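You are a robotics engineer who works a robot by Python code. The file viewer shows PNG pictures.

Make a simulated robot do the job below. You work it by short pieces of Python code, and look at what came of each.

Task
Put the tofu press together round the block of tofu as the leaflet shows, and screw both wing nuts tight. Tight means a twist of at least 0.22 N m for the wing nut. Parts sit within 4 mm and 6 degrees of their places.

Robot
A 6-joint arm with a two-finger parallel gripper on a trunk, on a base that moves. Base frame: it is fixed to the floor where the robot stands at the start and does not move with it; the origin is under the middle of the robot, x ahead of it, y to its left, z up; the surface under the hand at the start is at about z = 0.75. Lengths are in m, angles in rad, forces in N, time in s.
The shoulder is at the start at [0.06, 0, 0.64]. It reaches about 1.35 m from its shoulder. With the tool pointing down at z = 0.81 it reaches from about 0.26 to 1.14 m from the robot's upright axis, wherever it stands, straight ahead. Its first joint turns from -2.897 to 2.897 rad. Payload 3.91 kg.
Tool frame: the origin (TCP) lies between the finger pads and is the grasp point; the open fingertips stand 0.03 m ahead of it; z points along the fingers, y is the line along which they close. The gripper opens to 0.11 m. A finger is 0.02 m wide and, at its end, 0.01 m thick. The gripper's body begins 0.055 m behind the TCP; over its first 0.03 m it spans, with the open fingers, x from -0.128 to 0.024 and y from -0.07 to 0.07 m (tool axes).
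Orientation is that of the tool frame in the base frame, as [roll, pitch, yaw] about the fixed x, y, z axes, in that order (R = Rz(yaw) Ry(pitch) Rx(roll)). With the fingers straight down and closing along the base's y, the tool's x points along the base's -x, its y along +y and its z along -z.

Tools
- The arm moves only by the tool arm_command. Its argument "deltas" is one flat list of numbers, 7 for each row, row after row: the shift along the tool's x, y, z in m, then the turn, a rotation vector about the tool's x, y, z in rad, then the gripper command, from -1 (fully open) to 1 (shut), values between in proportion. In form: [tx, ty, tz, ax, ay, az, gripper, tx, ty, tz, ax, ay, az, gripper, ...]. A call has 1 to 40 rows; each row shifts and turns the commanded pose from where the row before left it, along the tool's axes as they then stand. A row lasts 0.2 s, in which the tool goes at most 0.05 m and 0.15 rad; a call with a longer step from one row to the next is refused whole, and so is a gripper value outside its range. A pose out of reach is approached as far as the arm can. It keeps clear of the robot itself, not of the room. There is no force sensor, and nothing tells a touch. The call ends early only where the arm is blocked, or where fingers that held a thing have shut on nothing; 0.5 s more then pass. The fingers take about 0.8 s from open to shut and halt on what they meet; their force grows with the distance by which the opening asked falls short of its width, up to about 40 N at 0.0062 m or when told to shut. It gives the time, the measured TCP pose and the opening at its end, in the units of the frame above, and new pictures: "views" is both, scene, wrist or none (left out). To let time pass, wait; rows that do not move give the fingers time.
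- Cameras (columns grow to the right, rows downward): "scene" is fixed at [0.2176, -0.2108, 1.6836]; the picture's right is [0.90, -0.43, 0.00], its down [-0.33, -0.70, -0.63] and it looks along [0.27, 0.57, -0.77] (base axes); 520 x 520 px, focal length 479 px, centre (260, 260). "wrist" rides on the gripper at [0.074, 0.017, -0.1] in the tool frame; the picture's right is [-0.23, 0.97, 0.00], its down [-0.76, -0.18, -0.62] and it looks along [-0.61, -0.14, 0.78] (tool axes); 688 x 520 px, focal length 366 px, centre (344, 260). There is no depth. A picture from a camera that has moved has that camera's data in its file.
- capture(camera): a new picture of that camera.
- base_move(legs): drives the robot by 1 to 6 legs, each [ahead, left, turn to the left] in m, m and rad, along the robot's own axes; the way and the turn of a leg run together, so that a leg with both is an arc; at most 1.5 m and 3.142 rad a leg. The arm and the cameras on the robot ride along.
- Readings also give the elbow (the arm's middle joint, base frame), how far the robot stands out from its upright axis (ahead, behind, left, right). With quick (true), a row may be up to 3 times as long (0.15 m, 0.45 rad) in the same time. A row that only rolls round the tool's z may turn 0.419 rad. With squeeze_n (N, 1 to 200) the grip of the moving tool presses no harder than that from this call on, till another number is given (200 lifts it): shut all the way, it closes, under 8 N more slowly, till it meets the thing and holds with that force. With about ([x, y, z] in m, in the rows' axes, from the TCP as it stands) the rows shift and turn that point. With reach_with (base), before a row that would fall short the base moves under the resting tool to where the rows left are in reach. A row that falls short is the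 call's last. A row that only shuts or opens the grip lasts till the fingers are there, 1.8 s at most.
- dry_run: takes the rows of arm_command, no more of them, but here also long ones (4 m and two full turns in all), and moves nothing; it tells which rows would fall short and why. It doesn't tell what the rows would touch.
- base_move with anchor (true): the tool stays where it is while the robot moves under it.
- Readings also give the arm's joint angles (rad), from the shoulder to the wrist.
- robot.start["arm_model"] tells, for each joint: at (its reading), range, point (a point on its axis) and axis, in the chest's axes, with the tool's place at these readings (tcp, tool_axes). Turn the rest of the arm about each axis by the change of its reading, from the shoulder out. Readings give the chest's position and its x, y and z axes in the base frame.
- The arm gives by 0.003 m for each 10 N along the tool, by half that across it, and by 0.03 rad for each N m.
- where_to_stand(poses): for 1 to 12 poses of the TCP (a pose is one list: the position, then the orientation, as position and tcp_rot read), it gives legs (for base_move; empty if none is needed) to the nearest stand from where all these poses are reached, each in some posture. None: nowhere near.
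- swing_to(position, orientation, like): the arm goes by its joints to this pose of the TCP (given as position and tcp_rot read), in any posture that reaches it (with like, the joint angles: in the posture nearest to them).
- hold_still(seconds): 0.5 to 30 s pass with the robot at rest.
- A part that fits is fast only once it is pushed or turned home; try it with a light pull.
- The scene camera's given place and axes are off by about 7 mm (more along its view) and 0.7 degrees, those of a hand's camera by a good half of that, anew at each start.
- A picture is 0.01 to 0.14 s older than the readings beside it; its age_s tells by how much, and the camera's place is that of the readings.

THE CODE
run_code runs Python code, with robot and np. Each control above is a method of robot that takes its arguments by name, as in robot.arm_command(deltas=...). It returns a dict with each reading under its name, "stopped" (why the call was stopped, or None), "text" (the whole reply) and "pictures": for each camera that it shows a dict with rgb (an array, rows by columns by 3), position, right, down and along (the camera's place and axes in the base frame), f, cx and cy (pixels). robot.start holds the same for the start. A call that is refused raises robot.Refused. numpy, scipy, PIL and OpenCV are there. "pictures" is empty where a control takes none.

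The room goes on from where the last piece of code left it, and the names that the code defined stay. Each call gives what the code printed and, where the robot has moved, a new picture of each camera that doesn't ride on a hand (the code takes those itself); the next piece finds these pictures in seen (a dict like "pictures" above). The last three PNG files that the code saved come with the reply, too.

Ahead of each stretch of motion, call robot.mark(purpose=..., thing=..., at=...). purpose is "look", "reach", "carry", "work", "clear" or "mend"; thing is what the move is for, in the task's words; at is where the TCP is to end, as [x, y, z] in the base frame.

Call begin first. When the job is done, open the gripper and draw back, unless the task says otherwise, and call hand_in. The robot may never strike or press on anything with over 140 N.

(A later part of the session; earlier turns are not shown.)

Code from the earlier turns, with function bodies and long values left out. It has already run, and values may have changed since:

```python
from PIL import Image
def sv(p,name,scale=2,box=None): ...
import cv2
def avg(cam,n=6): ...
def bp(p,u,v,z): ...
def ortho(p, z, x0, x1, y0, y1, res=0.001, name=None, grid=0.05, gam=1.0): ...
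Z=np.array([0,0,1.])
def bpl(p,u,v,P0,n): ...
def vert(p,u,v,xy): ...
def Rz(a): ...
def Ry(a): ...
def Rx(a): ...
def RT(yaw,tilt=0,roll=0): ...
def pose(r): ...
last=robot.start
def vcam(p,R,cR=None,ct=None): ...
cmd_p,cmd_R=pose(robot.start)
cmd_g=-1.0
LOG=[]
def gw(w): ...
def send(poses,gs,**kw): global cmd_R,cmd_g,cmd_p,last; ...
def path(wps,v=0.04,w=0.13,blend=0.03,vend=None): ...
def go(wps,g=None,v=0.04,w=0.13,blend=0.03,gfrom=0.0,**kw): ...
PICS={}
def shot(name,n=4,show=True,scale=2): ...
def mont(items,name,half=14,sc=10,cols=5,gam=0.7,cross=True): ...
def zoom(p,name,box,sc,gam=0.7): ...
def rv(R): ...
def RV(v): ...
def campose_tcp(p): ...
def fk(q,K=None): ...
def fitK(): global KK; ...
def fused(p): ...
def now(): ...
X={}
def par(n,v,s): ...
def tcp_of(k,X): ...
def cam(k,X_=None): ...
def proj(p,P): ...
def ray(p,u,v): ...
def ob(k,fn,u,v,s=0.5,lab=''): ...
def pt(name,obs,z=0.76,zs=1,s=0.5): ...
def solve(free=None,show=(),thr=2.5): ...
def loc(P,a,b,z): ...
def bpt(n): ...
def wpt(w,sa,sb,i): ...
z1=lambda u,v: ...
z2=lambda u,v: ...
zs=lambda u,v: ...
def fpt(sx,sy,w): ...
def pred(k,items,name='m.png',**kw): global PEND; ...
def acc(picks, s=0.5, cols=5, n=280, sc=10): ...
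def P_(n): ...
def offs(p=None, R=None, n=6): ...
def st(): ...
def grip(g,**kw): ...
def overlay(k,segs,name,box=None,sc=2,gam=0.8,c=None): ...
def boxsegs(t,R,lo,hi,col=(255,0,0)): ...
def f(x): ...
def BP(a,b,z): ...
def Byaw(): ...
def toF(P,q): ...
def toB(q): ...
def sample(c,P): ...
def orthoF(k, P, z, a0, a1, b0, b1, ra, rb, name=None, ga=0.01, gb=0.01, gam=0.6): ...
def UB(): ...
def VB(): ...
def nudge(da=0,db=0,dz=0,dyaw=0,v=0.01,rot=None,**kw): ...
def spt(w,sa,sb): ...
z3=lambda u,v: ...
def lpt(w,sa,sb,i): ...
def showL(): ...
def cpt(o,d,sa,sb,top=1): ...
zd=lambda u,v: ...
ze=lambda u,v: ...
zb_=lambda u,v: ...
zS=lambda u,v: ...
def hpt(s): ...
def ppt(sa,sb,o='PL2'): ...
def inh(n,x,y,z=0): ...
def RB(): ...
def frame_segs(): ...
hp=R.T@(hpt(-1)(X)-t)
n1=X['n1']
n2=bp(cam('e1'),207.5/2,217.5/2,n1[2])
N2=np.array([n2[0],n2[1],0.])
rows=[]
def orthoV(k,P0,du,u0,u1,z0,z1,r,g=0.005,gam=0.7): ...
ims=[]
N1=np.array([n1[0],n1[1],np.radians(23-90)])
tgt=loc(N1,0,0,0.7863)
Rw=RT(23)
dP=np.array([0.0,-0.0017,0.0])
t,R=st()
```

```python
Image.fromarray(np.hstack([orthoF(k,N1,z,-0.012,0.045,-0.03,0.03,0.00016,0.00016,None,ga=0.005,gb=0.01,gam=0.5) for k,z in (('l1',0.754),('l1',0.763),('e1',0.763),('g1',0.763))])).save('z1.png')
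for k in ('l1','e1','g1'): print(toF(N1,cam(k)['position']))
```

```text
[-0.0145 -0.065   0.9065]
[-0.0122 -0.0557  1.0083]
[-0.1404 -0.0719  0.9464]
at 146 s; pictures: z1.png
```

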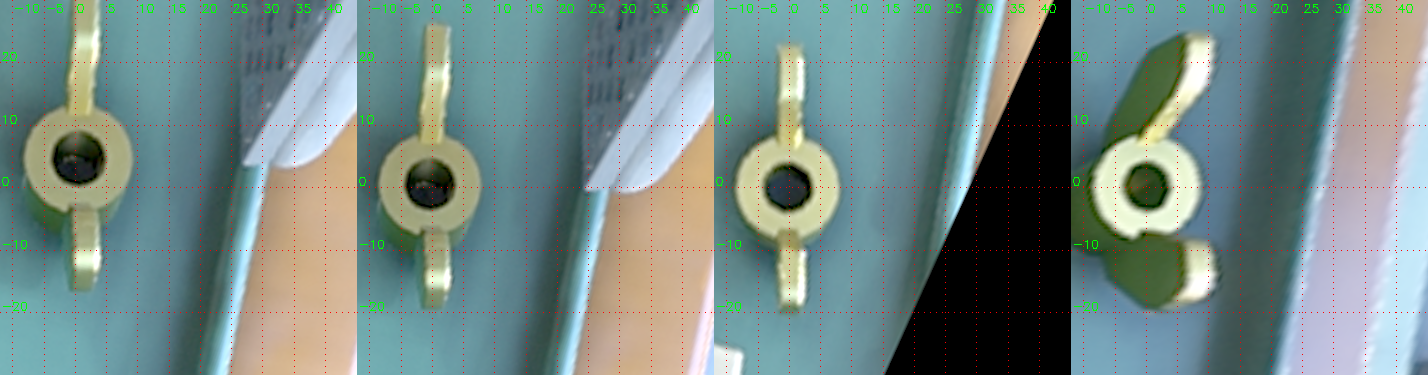

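```python
ob('l1',P_('n1')[1],*proj(cam('l1'),loc(N1,-0.00045,0.0005,0.763)),0.4,'n1')
nc=loc(N1,-0.00045,0.0005,0.0); t,R=tcp_of('l1',X)
dP=t-cmd_p; Rw=RV([-0.003,-0.003,0])@RT(13)
tgt=np.r_[nc[:2],0.7863]+VB()*0.0008
go([(tgt-dP+[0,0,0.016],Rw),(tgt-dP,Rw)],g=gw(0.022),v=0.009,w=0.08,blend=0.003)
t,R=st(); shot('l2',scale=1.5)
def orthoT(k,z,half=0.022,r=0.0001,gam=0.8,g=0.005):
    # columns: tool y to the right, rows: tool x upward
    Y,Xx=np.meshgrid(np.arange(-half,half,r),np.arange(half,-half,-r)); c=cam('T'); c['rgb']=PICS[k]['rgb']
    im=sample(c,np.stack([Xx,Y,np.full_like(Y,z)],-1)); im=(255*np.clip(im/np.percentile(im,99),0,1)**gam).astype(np.uint8).copy()
    for a in np.arange(np.ceil(-half/g+1e-6)*g,half-1e-6,g):
        x=int(round((a+half)/r)); im[::6,x]=(255,0,0); cv2.putText(im,'%g'%round(a*1e3,1),(x+1,12),0,0.4,(0,255,0),1)
        y=int(round((half-a)/r)); im[y,::6]=(255,0,0); cv2.putText(im,'%g'%round(a*1e3,1),(1,y-2),0,0.4,(0,255,0),1)
    return im
print(t[2]-0.763)
Image.fromarray(orthoT('l2',t[2]-0.763,0.03,0.00008)).save('z1.png')
```

```text
t 147.8 pos [ 0.6318 -0.0089  0.786 ] err mm [ 0.4 -4.7 -1.5] rot mrad [3.4 4.1 0.7] w 0.0216 stop None q [0.012, 0.045, 0.0, 2.054, 0.0, 1.038, -0.241]
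 true [632.1  -7.1 786.8] true-cmd [ 0.7 -2.8 -0.7] rot [3.3 2.8 0.5] w 0.0216
l2 cam in tool(meas) [ 0.0728  0.0198 -0.1008] (cmd) [ 0.0731  0.0147 -0.0996]
0.02375672330350842
at 148 s; pictures: scene, l2.png, z1.png
```

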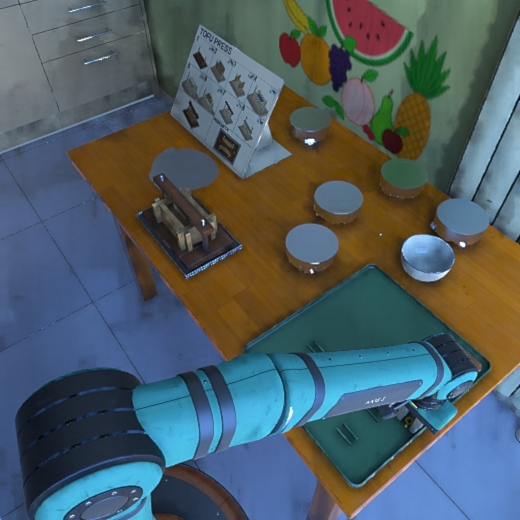

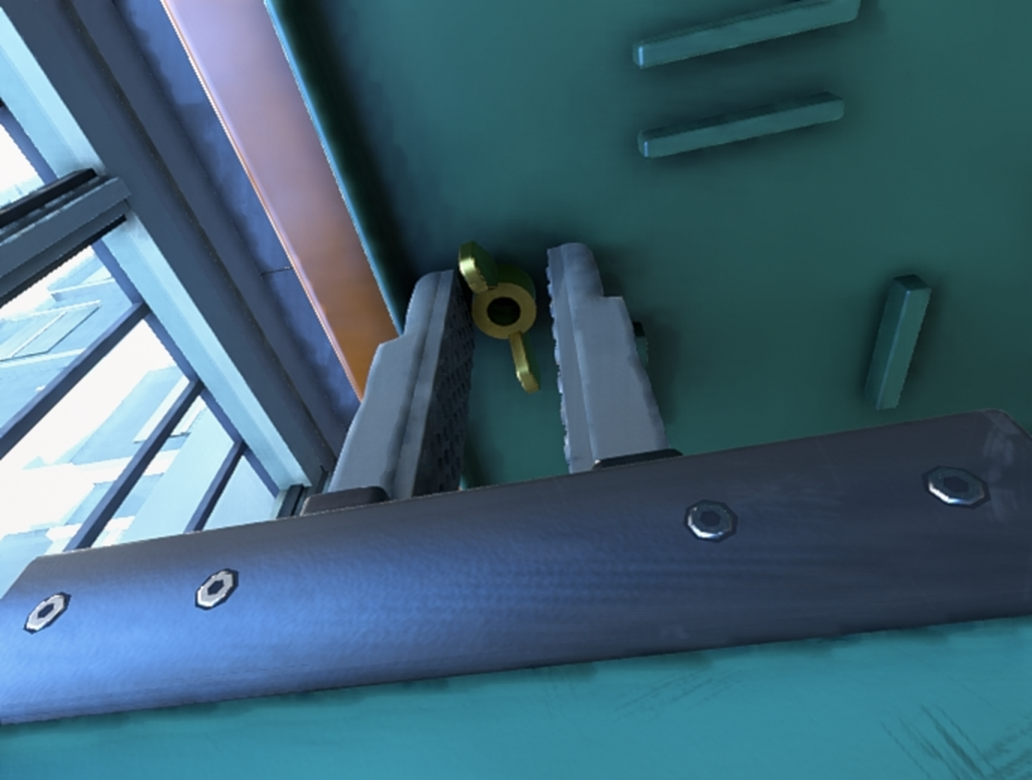

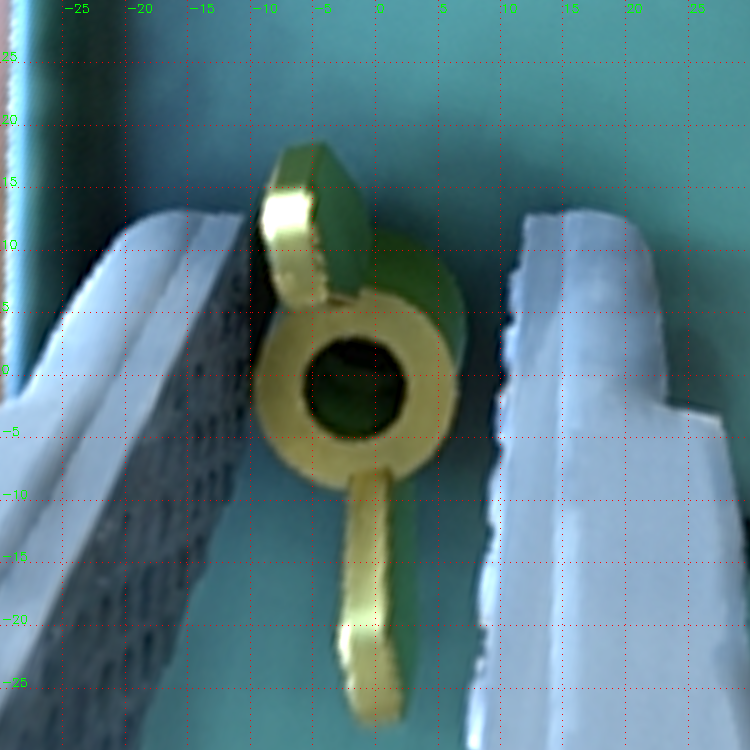

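```python
p1=cmd_p+cmd_R@np.array([-0.0009,-0.0009,0.0004])
send([(p1,cmd_R)]*3,[cmd_g,cmd_g,1]); t,R=st(); zg=t[2]
robot.mark(purpose='carry',thing='first wing nut',at=list(BP(0,-0.1,0.912)))
go([(cmd_p+Z*0.05,cmd_R)],v=0.03)
shot('l3',show=False); print(zg-0.763)
Image.fromarray(orthoT('l3',zg-0.763,0.03,0.00008)).save('z1.png')
def rows_of(poses,g):
    rows=[]; p,R=cmd_p,cmd_R
    for q,Q in poses: rows+=list(R.T@(q-p))+list(rv(R.T@Q))+[float(g)]; p,R=q,Q
    return [float(x) for x in rows]
SR=bpt('studR')(X)
print(robot.dry_run(deltas=rows_of([(cmd_p+Z*0.06,cmd_R),(BP(0.05,-0.35,0.95),RT(130)),(SR+Z*0.06,RT(222))]+[(SR+Z*0.03,RT(a)) for a in (222,150,80,10,-60,-108)],1))['text'])
```

```text
t 148.7 pos [ 0.6326 -0.0074  0.7853] err mm [ 0.2 -2.5 -1.8] rot mrad [2.9 6.1 0.7] w 0.0145 stop None q [0.012, 0.049, 0.0, 2.053, 0.0, 1.038, -0.241]
 true [633.6  -7.  785.2] true-cmd [ 1.1 -2.1 -1.9] rot [3.1 4.1 0.6] w 0.0145
t 150.0 pos [ 0.6325 -0.0074  0.8362] err mm [ 0.1 -2.5 -0.9] rot mrad [3.4 4.1 0.7] w 0.0145 stop None q [0.014, 0.014, 0.0, 1.993, 0.0, 1.133, -0.241]
l3 cam in tool(meas) [ 0.072   0.0168 -0.0985] (cmd) [ 0.0722  0.0139 -0.0979]
0.022212637018765524
every row is in reach
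at 150 s; pictures: scene, z1.png
```

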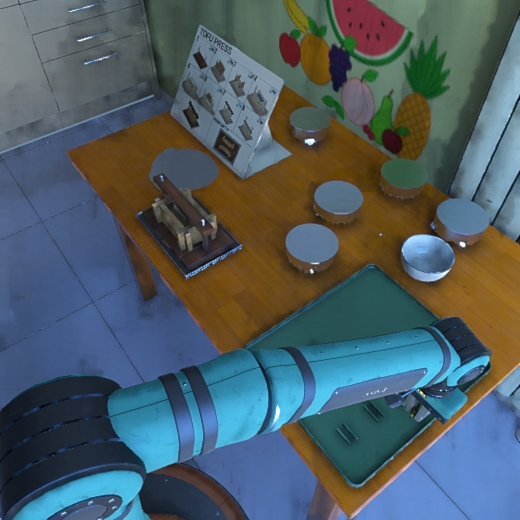

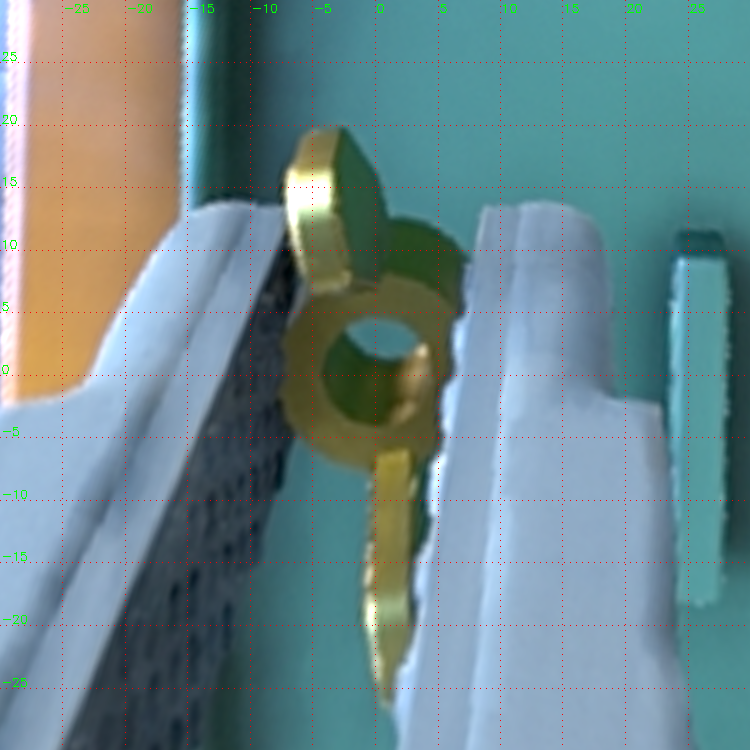

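```python
hn=np.array([0.00025,-0.0002,0.0316])
dP=np.array([0.0003,-0.0025,0.0008]); Rw=RV([-0.001,-0.003,0])@RT(222)
tgt=SR+Z*(hn[2]+0.020)
go([(cmd_p+Z*0.04,RT(22)),(BP(0.04,-0.36,0.95),RT(130)),(np.r_[tgt[:2]-dP[:2],0.955],Rw),(tgt-dP,Rw)],v=0.042,w=0.145,blend=0.015)
t,R=st(); shot('m1',scale=2)
print(toB(t+R@hn)*1e3, rv(R@RT(222).T)*1e3, R.T@(SR-t))
Image.fromarray(orthoT('m1',(R.T@(SR-t))[2],0.015,0.00005,g=0.002)).save('z1.png')
pred('m1',[(n,bpt(n)) for n in ['cNR','eNR','eFR','cFR','studR']])
```

```text
t 156.7 pos [0.4316 0.5742 0.9309] err mm [ 0.6 -2.4  0.3] rot mrad [ 5.2  6.7 -3. ] w 0.0145 stop None q [-0.997, 0.155, 0.0, 1.648, 0.003, 1.335, -2.875]
 true [431.6 574.9 930. ] true-cmd [ 0.6 -1.7 -0.6] rot [ 3.7  6.7 -3.9] w 0.0145
m1 cam in tool(meas) [ 0.0745  0.0164 -0.0985] (cmd) [ 0.0734  0.0196 -0.0985]
[  0.4345 -98.7449 898.4049] [ 2.6535  3.6972 -3.9269] [-0.0007  0.0006  0.0502]
at 157 s; pictures: scene, m1.png, z1.png, m.png
```

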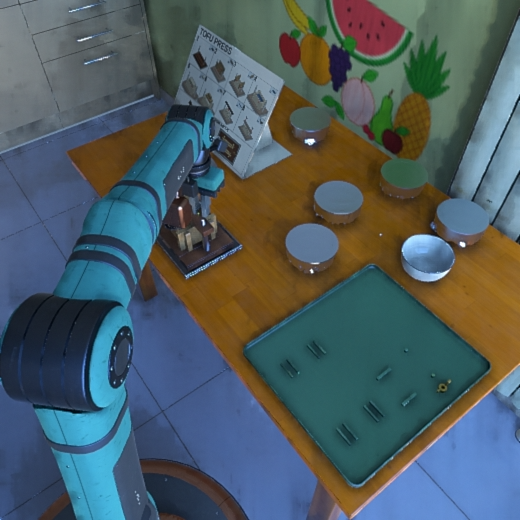

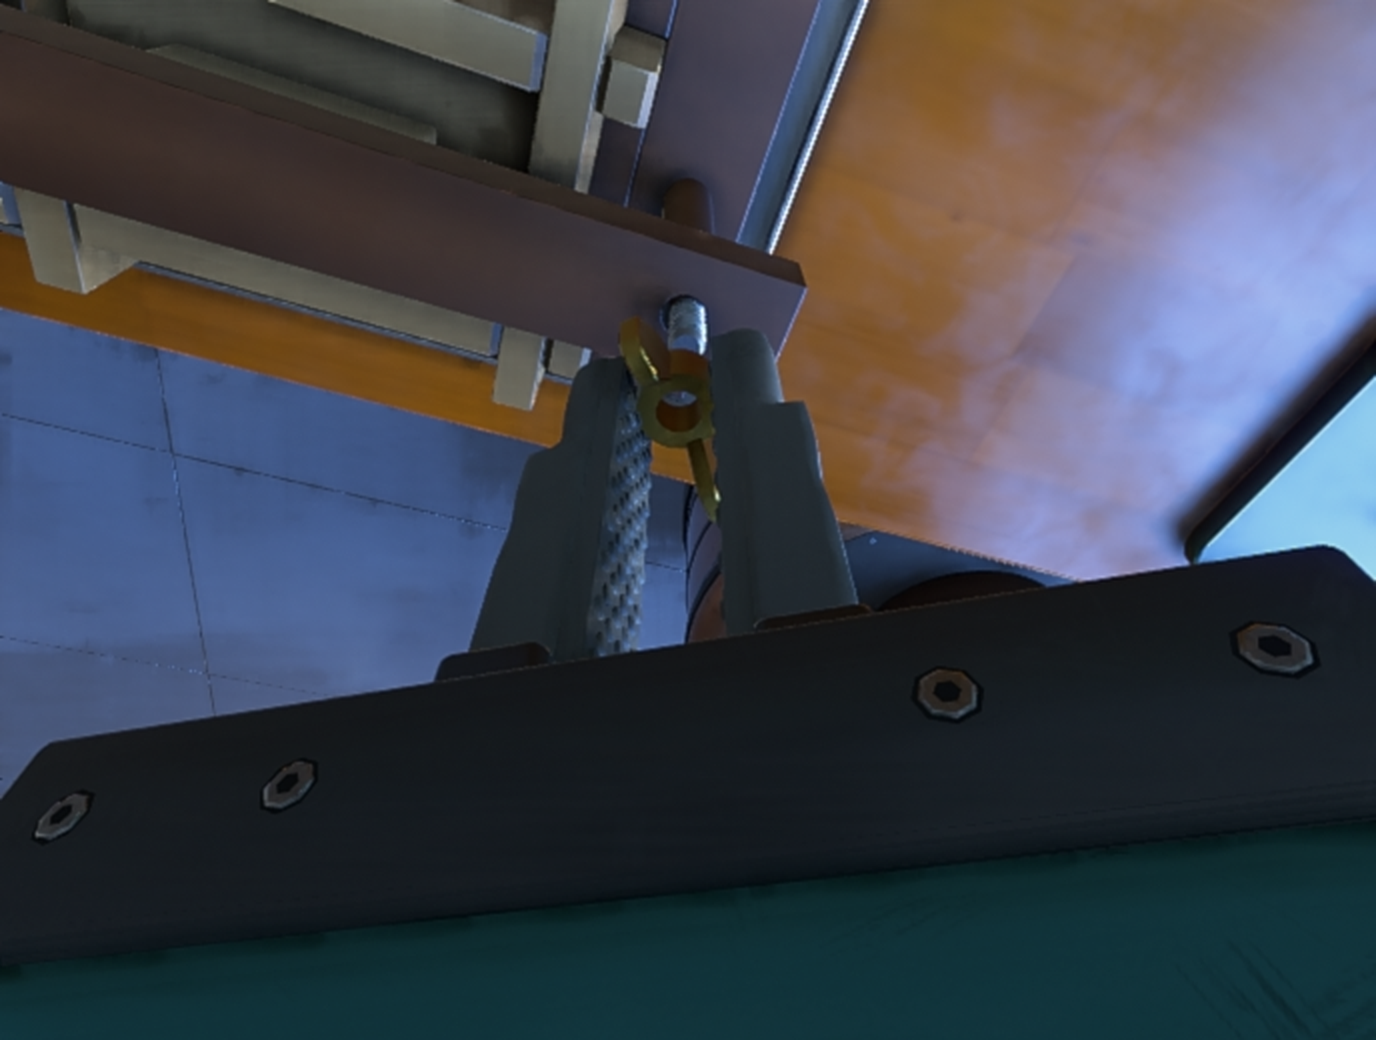

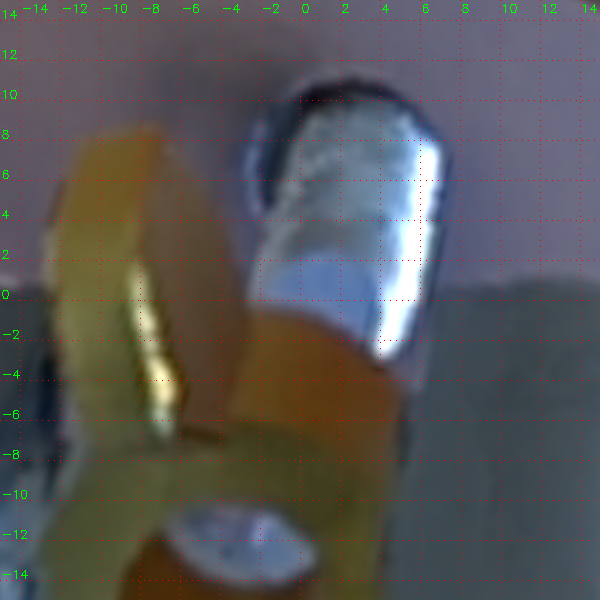

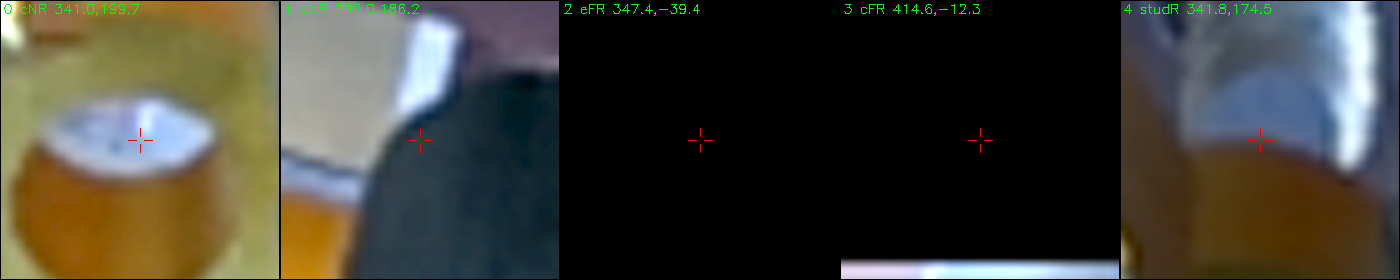

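```python
p1=cmd_p+cmd_R@np.array([-0.00085,0.00115,0])-Z*0.0172
go([(p1,RV([-0.002,-0.003,0])@cmd_R)],v=0.01)
t,R=st(); shot('m2',show=False)
print(toB(t+R@hn)*1e3, rv(R@RT(222).T)*1e3, R.T@(SR-t))
zbar=0.8632
def studview(k,S,name='z1.png'):
    t,R=fused(PICS[k]); q=R.T@(np.r_[S[:2],zbar]-t); print('stud foot in tool',(q*1e3).round(2))
    return orthoT(k,q[2],0.015,0.00006,g=0.002)
Image.fromarray(np.hstack([studview('m1',SR),studview('m2',SR)])).save('z1.png')
```

```text
t 157.9 pos [0.4315 0.5723 0.9147] err mm [ 0.3 -2.9  1.3] rot mrad [0.3 3.6 5. ] w 0.0145 stop None q [-0.998, 0.155, 0.0, 1.676, -0.005, 1.306, -2.88]
 true [431.6 572.8 914.4] true-cmd [ 0.4 -2.4  1. ] rot [1.  3.2 4.2] w 0.0145
m2 cam in tool(meas) [ 0.075   0.017  -0.0991] (cmd) [ 0.0737  0.0192 -0.1002]
[   0.1398 -100.9908  882.7951] [-1.9974 -2.855   4.2258] [ 0.0007 -0.0012  0.0346]
stud foot in tool [-0.66  0.72 66.8 ]
stud foot in tool [ 0.68 -1.29 51.19]
at 158 s; pictures: scene, z1.png
```

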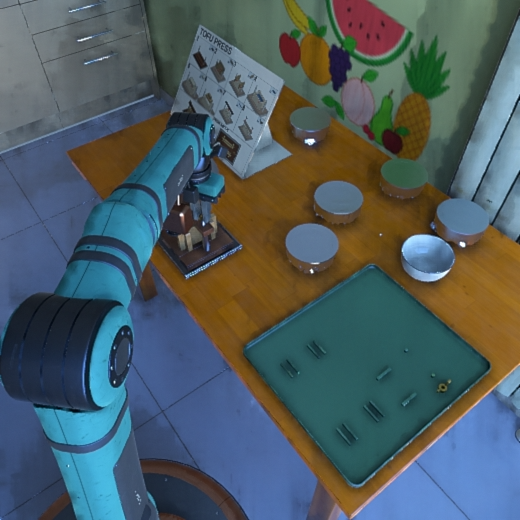

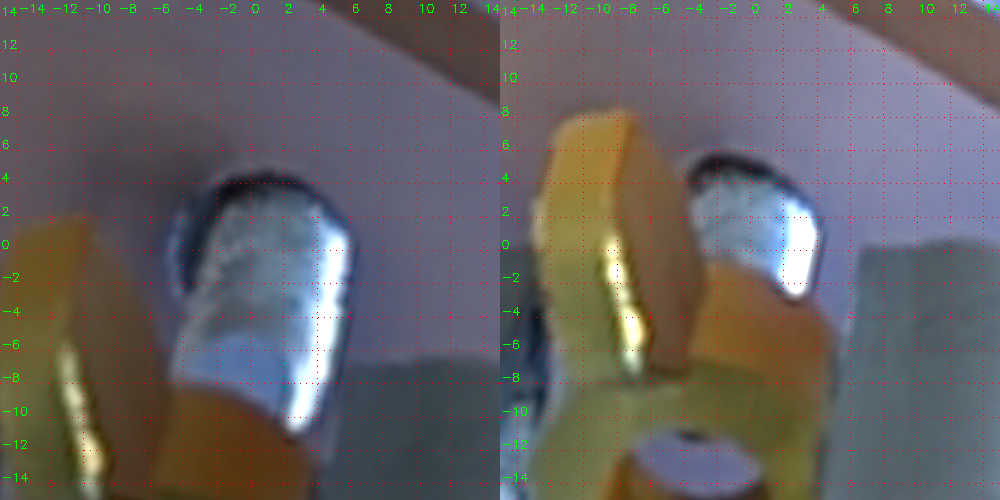

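```python
p1=cmd_p+cmd_R@np.array([0.0002,-0.0004,0])-Z*0.006
go([(p1,cmd_R)],v=0.004); LOG[-1]['contact']=True
t,R=st(); shot('m3',show=False)
print(toB(t+R@hn)*1e3, rv(R@RT(222).T)*1e3, R.T@(SR-t))
Image.fromarray(np.hstack([studview('m3',SR),orthoT('m3',0.0222,0.025,0.0001)])).save('z1.png')
```

```text
t 158.9 pos [0.4306 0.5729 0.9094] err mm [-0.5 -2.7  2. ] rot mrad [3.1 3.5 5. ] w 0.0145 stop None q [-0.998, 0.157, 0.0, 1.684, -0.003, 1.295, -2.88]
 true [431.  572.9 909.3] true-cmd [-0.  -2.7  1.8] rot [2.5 2.9 4.5] w 0.0145
m3 cam in tool(meas) [ 0.0741  0.0179 -0.1003] (cmd) [ 0.0721  0.0197 -0.1022]
[  -0.3672 -100.7637  877.6751] [-0.468  -3.0726  4.4811] [ 0.001  -0.0008  0.0294]
stud foot in tool [ 0.99 -0.81 46.08]
at 159 s; pictures: scene, z1.png
```

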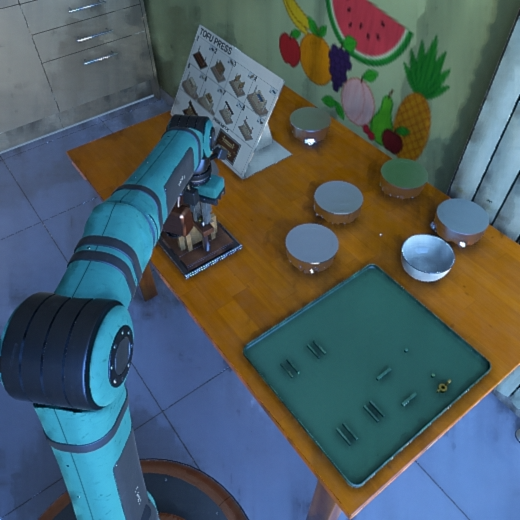

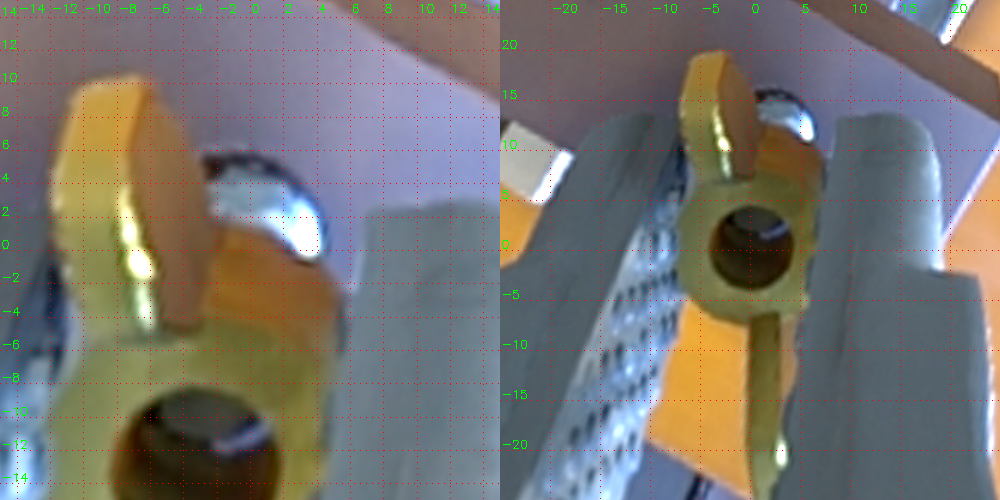

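```python
robot.mark(purpose='work',thing='first wing nut',at=list(np.r_[SR[:2],zbar+hn[2]]))
go([(cmd_p-Z*0.003,cmd_R)],v=0.004); LOG[-1]['contact']=True
t,R=st(); shot('m4',show=False)
print(toB(t+R@hn)*1e3, rv(R@RT(222).T)*1e3, R.T@(SR-t))
Image.fromarray(np.hstack([studview('m4',SR),orthoT('m4',0.0222,0.025,0.0001)])).save('z1.png')
```

```text
t 159.9 pos [0.4312 0.5718 0.9048] err mm [ 0.1 -3.8  0.4] rot mrad [0.3 3.6 5. ] w 0.0145 stop None q [-0.998, 0.159, 0.0, 1.688, -0.005, 1.29, -2.88]
 true [431.6 572.8 905. ] true-cmd [ 0.5 -2.9  0.6] rot [0.7 2.9 4.2] w 0.0145
m4 cam in tool(meas) [ 0.0752  0.017  -0.0998] (cmd) [ 0.0731  0.0198 -0.1   ]
[   0.1603 -101.047   873.391 ] [-2.2748 -3.0876  4.1609] [ 0.0007 -0.0013  0.0252]
stud foot in tool [ 0.7  -1.32 41.79]
at 160 s; pictures: scene, z1.png
```

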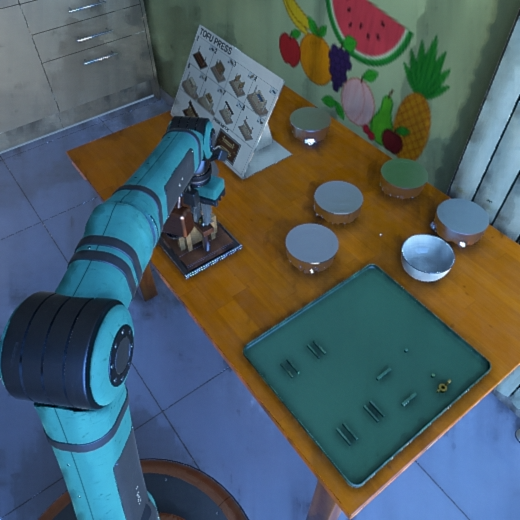

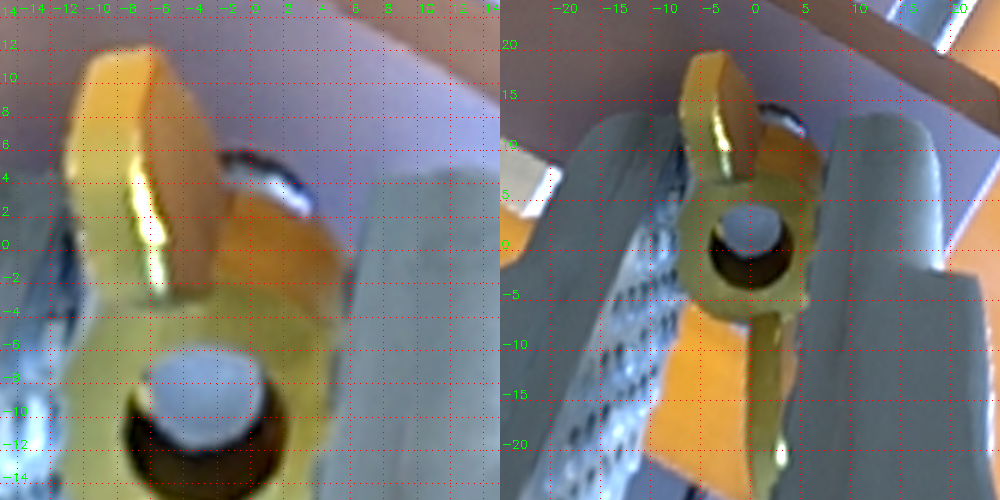

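```python
for i in range(2):
    go([(cmd_p-Z*0.0045,cmd_R)],v=0.005); LOG[-1]['contact']=True
    t,R=st()
    if (t-cmd_p)[2]>0.0024: break
shot('m5',show=False)
print(toB(t+R@hn)*1e3, rv(R@RT(222).T)*1e3, R.T@(SR-t))
Image.fromarray(np.hstack([studview('m5',SR),orthoT('m5',0.0222,0.025,0.0001)])).save('z1.png')
```

```text
t 160.9 pos [0.4307 0.5732 0.9011] err mm [-0.4 -2.4  1.2] rot mrad [0.3 3.6 5. ] w 0.0144 stop None q [-0.998, 0.161, 0.0, 1.695, -0.005, 1.283, -2.88]
 true [431.1 573.4 900.6] true-cmd [ 0.1 -2.2  0.7] rot [-0.   3.5  4.6] w 0.0144
t 161.7 pos [0.4307 0.5732 0.9011] err mm [-0.4 -2.4  5.7] rot mrad [1.  2.9 3. ] w 0.0144 stop None q [-0.998, 0.162, 0.0, 1.693, -0.005, 1.283, -2.88]
 true [431.3 573.7 900.8] true-cmd [ 0.2 -1.9  5.4] rot [0.6 2.9 3.6] w 0.0144
m5 cam in tool(meas) [ 0.0748  0.0166 -0.0997] (cmd) [ 0.0731  0.0183 -0.1052]
[   0.0806 -100.0493  869.222 ] [-2.3914 -3.1059  3.6003] [ 0.0003 -0.0003  0.021 ]
stud foot in tool [ 0.26 -0.41 37.62]
at 162 s; pictures: scene, z1.png
```

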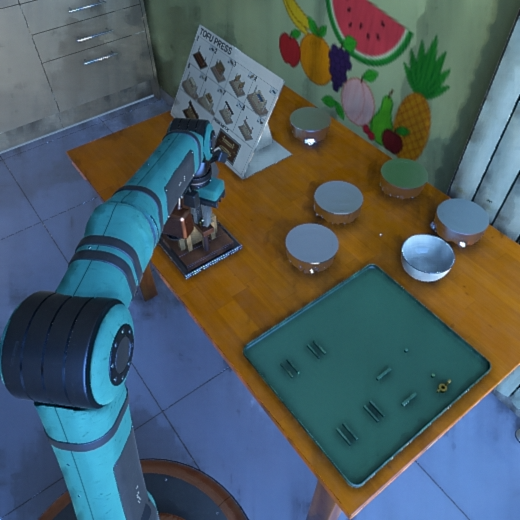

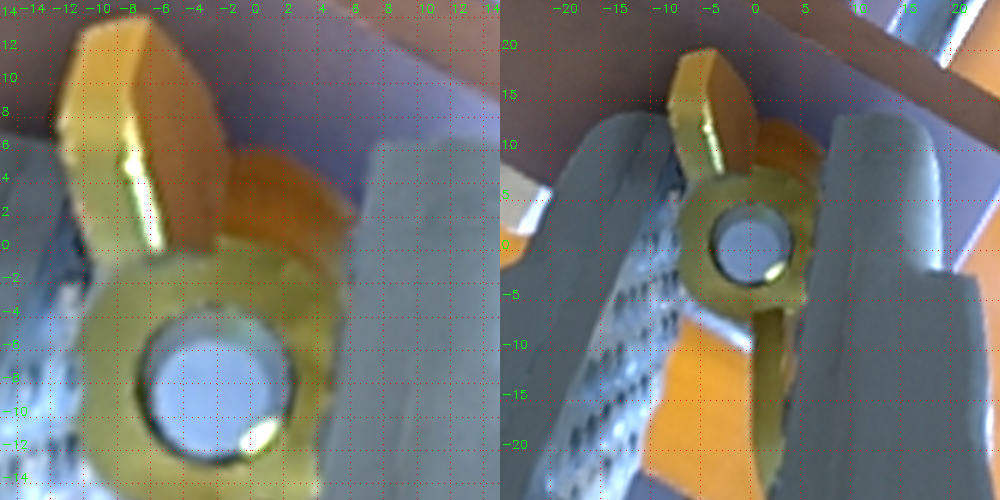

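```python
def roll_poses(ang,dz=0,c=(0,0),wmax=0.38,p0=None,R0_=None):
    p0=cmd_p if p0 is None else p0; Q=cmd_R if R0_ is None else R0_
    n=1
    while True:
        wt=np.minimum(1,np.minimum((np.arange(n)+1)/2.,(n-np.arange(n))/2.))
        if wt.sum()*wmax>=abs(ang): break
        n+=1
    c=np.array([c[0],c[1],0.]); out=[]
    for s in np.cumsum(wt)/wt.sum():
        Rn=Q@Rz(ang*s); out.append((p0+Q@c-Rn@c+Z*dz*s,Rn))
    return out
def nutview(k,z=0.0222):
    return orthoT(k,z,0.025,0.0001)
def tw(S):
    t,R=st(); q=R.T@(S-t); print('  stud top in tool',(q*1e3).round(2),'lag mrad',(rv(R@cmd_R.T)[2]*1e3).round(1)); return t,R
ps=roll_poses(np.radians(165),0.0012,(0.0005,-0.0001))
try:
    send(ps,[1]*len(ps))
except robot.Refused as e:
    print('refused',e)
LOG[-1]['contact']=True
t,R=tw(SR); shot('m6',scale=1.5)
Image.fromarray(np.hstack([nutview('m5'),nutview('m6')])).save('z1.png')
```

```text
t 164.1 pos [0.4313 0.5732 0.9004] err mm [-0.3 -3.3  3.8] rot mrad [1.8 6.1 2.8] w 0.0138 stop None q [-0.998, 0.164, 0.0, 1.693, -0.002, 1.283, 0.0]
 true [431.9 574.6 899.8] true-cmd [ 0.3 -1.9  3.2] rot [2.  5.5 3.1] w 0.0138
  stud top in tool [ 0.71  0.19 19.96] lag mrad 3.1
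m6 cam in tool(meas) [ 0.0712  0.0173 -0.0994] (cmd) [ 0.0739  0.0149 -0.1034]
at 164 s; pictures: scene, m6.png, z1.png
```

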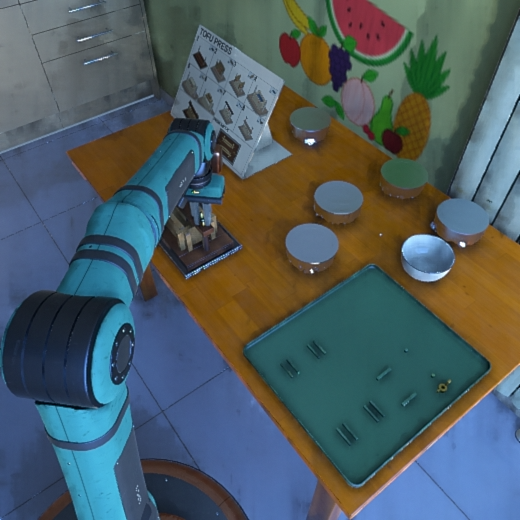

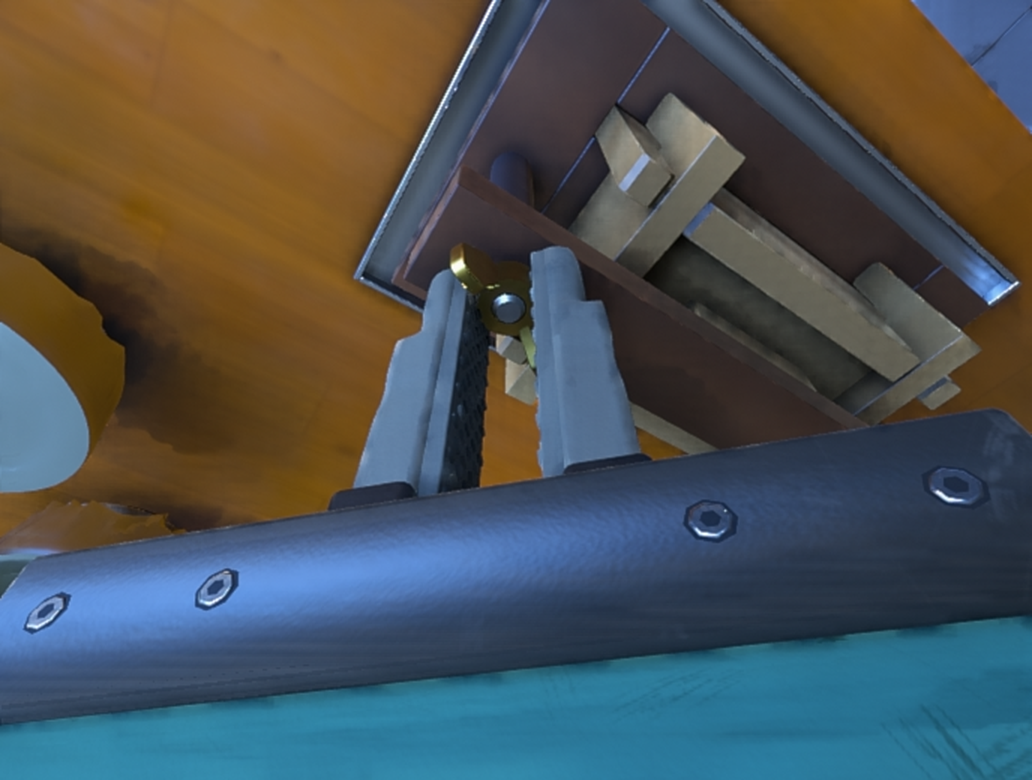

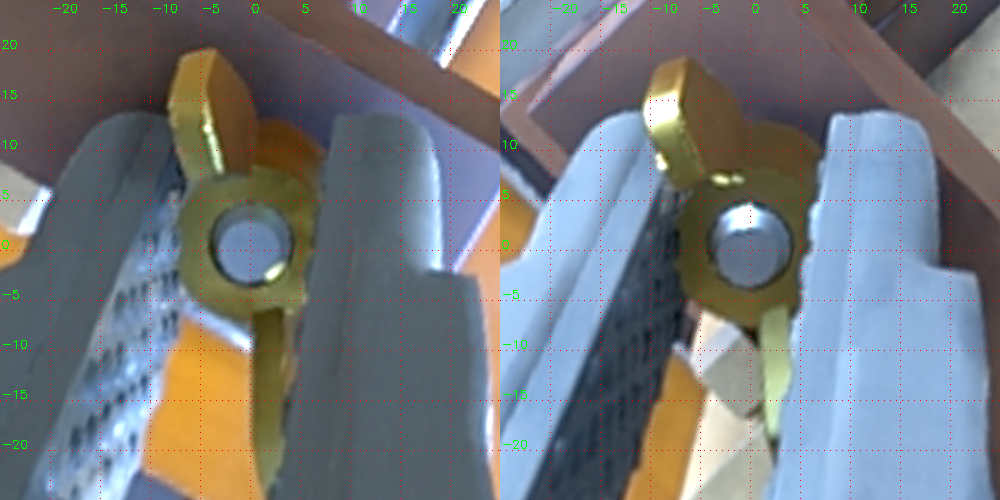

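```python
ps=roll_poses(np.radians(168),0.0,(0.0005,-0.0001)); send(ps,[1]*len(ps)); LOG[-1]['contact']=True
t,R=tw(SR); shot('m7',scale=1.5)
def nutsegs(c,ang,z):
    # model of the nut in the tool frame: hub top at depth z, wings at ang (deg, anticlockwise from above)
    a=np.radians(ang); d=np.array([np.cos(a),-np.sin(a),0]); n=np.array([np.sin(a),np.cos(a),0]); o=np.array([c[0],c[1],z])
    th=np.linspace(0,2*np.pi,25); s=[[o+r*np.array([np.cos(x),np.sin(x),0])+Z*h for x in th] for r,h in ((8,0),(4.1,0))]
    prof=[(6.5,0),(13,-8),(16,-9.3),(19.5,-8),(20.3,-2.5),(12,5.5)]
    for sg in (1,-1):
        for sn in (1,-1): s.append(([o+sg*d*r+Z*h+sn*n*1.7 for r,h in prof],(0,255,0)))
    return [(np.array(x[0])/1e3,x[1]) if isinstance(x,tuple) else np.array(x)/1e3 for x in s]
def nutov(k,c,ang,z): return overlay(k,nutsegs(c,ang,z),None,(270,140,400,275),4,0.6,cam('T'))
Image.fromarray(np.hstack([nutov('l3',(0.25,-0.2),9,22.2),nutov('m6',(0.6,-0.1),22,22.2),nutov('m7',(0.6,-0.1),22,22.2)])).save('z2.png')
Image.fromarray(np.hstack([nutview('m6'),nutview('m7')])).save('z1.png')
```

```text
t 166.5 pos [0.43   0.573  0.8992] err mm [-1.3 -2.5  2.6] rot mrad [0.2 4.3 3.7] w 0.0137 stop None q [-0.998, 0.162, 0.0, 1.696, -0.003, 1.281, 2.934]
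 true [431.1 573.4 899.3] true-cmd [-0.2 -2.1  2.6] rot [0.2 3.6 2.8] w 0.0137
  stud top in tool [ 0.8  -0.05 19.42] lag mrad 2.8
m7 cam in tool(meas) [ 0.0749  0.0184 -0.1005] (cmd) [ 0.0723  0.0182 -0.1029]
at 167 s; pictures: scene, m7.png, z2.png, z1.png
```

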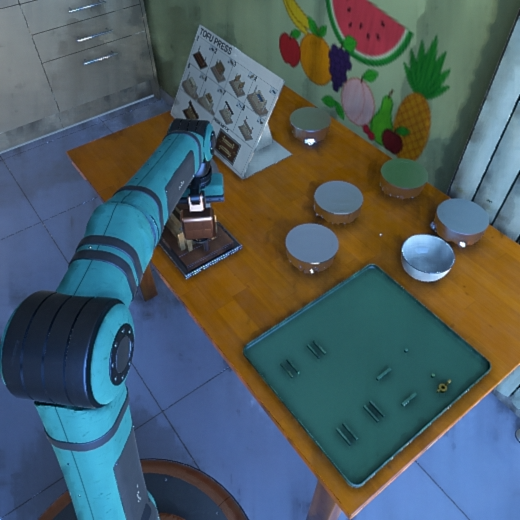

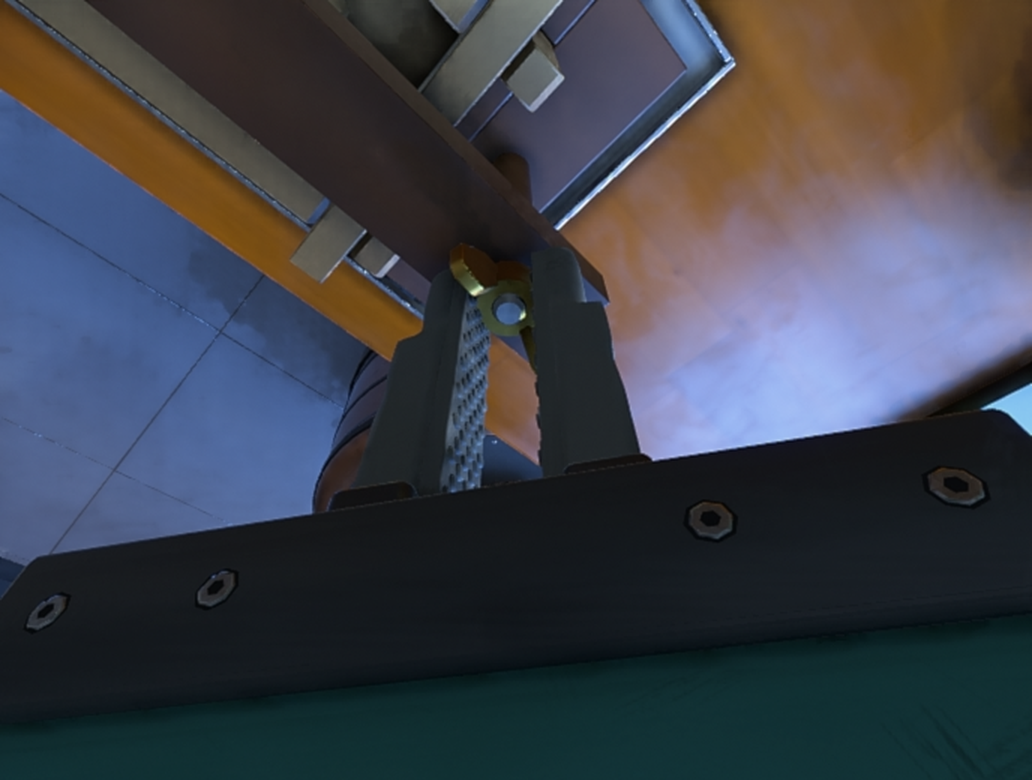

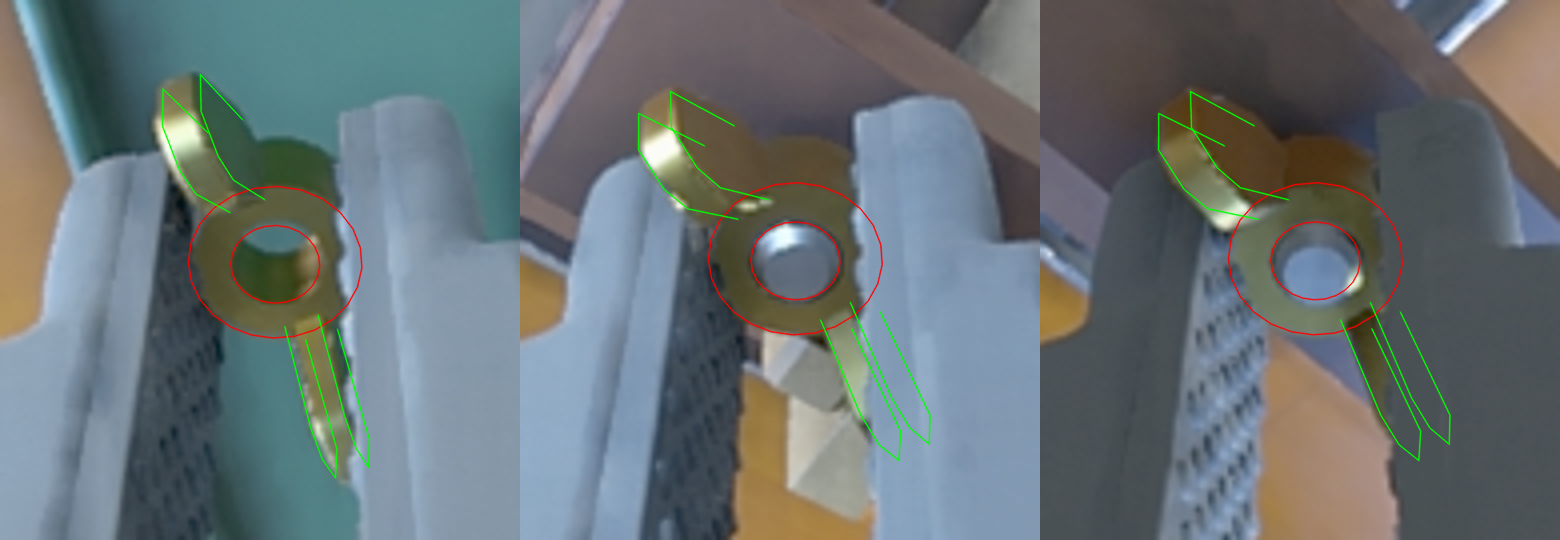

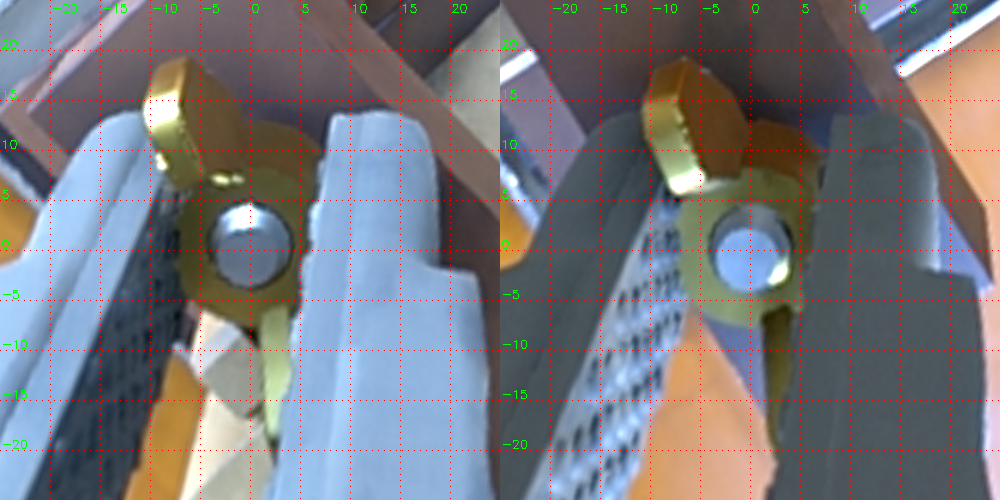

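```python
def regrip(back,dz=0,dxy=np.zeros(3)):
    p0=cmd_p+Z*dz*0.5
    ps=[(p0,cmd_R),(p0,cmd_R)]; gs=[1,gw(0.052)]
    if abs(dz)<1e-4: ps=ps[1:]; gs=gs[1:]
    r=roll_poses(-np.radians(back),dz*0.5,wmax=0.41,p0=p0)
    r=[(p+dxy*(i+1)/len(r),R) for i,(p,R) in enumerate(r)]
    ps+=r+[r[-1],r[-1]]; gs+=[gw(0.052)]*(len(r)+1)+[1]
    send(ps,gs); LOG[-1]['contact']=True
def stroke(ang,pitch=0.0013,wmax=0.38,extra=0):
    ps=roll_poses(np.radians(ang),-pitch*ang/360-extra,wmax=wmax); r=send(ps,[1]*len(ps)); LOG[-1]['contact']=True; return r
regrip(225,0.0042,cmd_R@np.array([0.0005,0,0])); tw(SR); shot('m8',show=False)
stroke(225,extra=0.0008); tw(SR); shot('m9',show=False)
Image.fromarray(np.hstack([nutov('m8',(0,0),-22.5,24),nutov('m9',(0,0),-22.5,24)])).save('z2.png')
Image.fromarray(np.hstack([orthoT(k,z,0.01,0.00005,g=0.002) for k,z in (('m7',0.0222),('m8',0.024),('m9',0.024))])).save('z1.png')
```

```text
t 170.4 pos [0.4322 0.5731 0.9007] err mm [ 0.7 -2.9 -0.1] rot mrad [2.6 1.9 2.9] w 0.0138 stop None q [-0.998, 0.161, 0.0, 1.695, -0.003, 1.283, -0.995]
 true [431.4 573.5 900.6] true-cmd [-0.1 -2.5 -0.3] rot [2.4 3.2 3. ] w 0.0138
  stud top in tool [-0.58 -0.17 20.74] lag mrad 3.0
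m8 cam in tool(meas) [ 0.0727  0.0177 -0.1002] (cmd) [ 0.076   0.0179 -0.0999]
t 173.4 pos [0.4318 0.5741 0.9   ] err mm [ 0.3 -1.9  0.8] rot mrad [ 6.  -0.1 -3.3] w 0.0137 stop None q [-0.998, 0.161, 0.0, 1.696, -0.005, 1.278, 2.939]
 true [431.6 573.5 900.3] true-cmd [ 0.2 -2.5  1. ] rot [ 4.2  0.4 -3. ] w 0.0137
  stud top in tool [ 0.41 -0.58 20.43] lag mrad -3.0
m9 cam in tool(meas) [ 0.0725  0.0169 -0.1012] (cmd) [ 0.0703  0.0184 -0.1023]
at 173 s; pictures: scene, z2.png, z1.png
```

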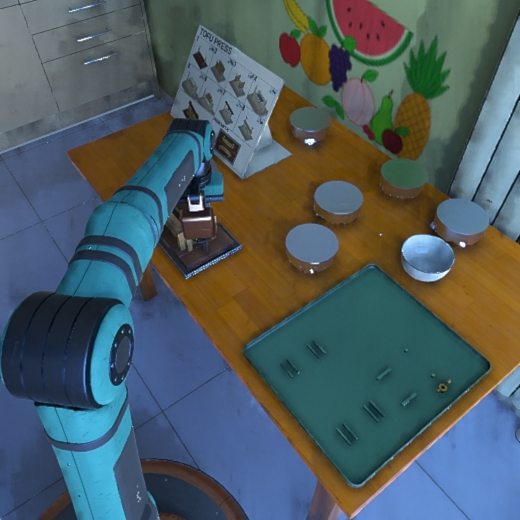

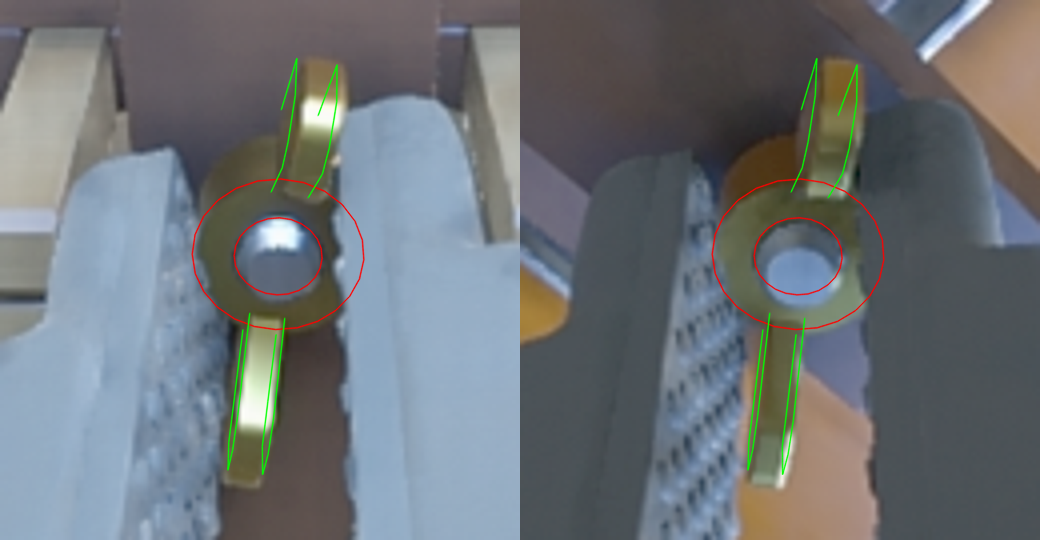

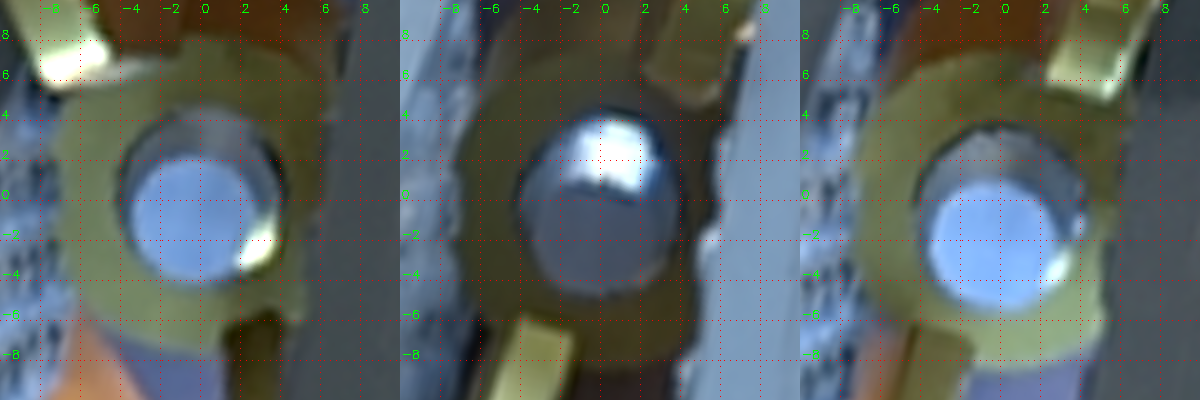

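```python
regrip(315,0.0006); stroke(315,pitch=0.0015); t,R=tw(SR); shot('m10',show=False)
if abs(rv(R@cmd_R.T)[2])<0.008 and last['gripper_width']<0.0142:
    regrip(225); stroke(225,pitch=0.0015); tw(SR)
shot('m11',show=False)
Image.fromarray(np.hstack([nutov('m10',(0,0),22.5,24),nutov('m11',(0,0),-22.5,24)])).save('z2.png')
Image.fromarray(np.hstack([orthoT(k,z,0.01,0.00005,g=0.002) for k,z in (('m9',0.024),('m10',0.024),('m11',0.024))])).save('z1.png')
```

```text
t 178.6 pos [0.4308 0.5714 0.9004] err mm [-0.7 -4.6  0.6] rot mrad [3.3 3.9 3.1] w 0.0137 stop None q [-0.998, 0.161, 0.0, 1.696, -0.002, 1.281, -2.566]
t 182.4 pos [0.4299 0.5722 0.8987] err mm [-1.6 -3.8  0.2] rot mrad [ 0.6 -0.2  1.7] w 0.0137 stop None q [-0.998, 0.161, 0.0, 1.696, -0.007, 1.281, 2.937]
 true [431.  572.5 899.3] true-cmd [-0.5 -3.5  0.8] rot [-0.3  0.4  0.7] w 0.0137
  stud top in tool [ 1.69 -0.36 19.45] lag mrad 0.7
m10 cam in tool(meas) [ 0.0742  0.018  -0.1004] (cmd) [ 0.0701  0.0178 -0.1006]
t 186.6 pos [0.4311 0.5713 0.8989] err mm [-0.4 -4.7  0.4] rot mrad [ 1.6 -0.7  3.9] w 0.0137 stop None q [-0.998, 0.161, 0.0, 1.7, -0.007, 1.276, -0.993]
t 189.6 pos [0.4315 0.5728 0.8974] err mm [ 0.  -3.2 -0.2] rot mrad [ 4.3  3.8 -2.3] w 0.0137 stop None q [-0.998, 0.162, 0.0, 1.698, -0.002, 1.276, 2.936]
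 true [431.2 573.9 897.8] true-cmd [-0.3 -2.1  0.2] rot [ 3.6  3.7 -1.1] w 0.0137
  stud top in tool [ 0.22  0.06 17.93] lag mrad -1.1
m11 cam in tool(meas) [ 0.0756  0.0153 -0.1003] (cmd) [ 0.0724  0.0172 -0.1003]
at 190 s; pictures: scene, z2.png, z1.png
```

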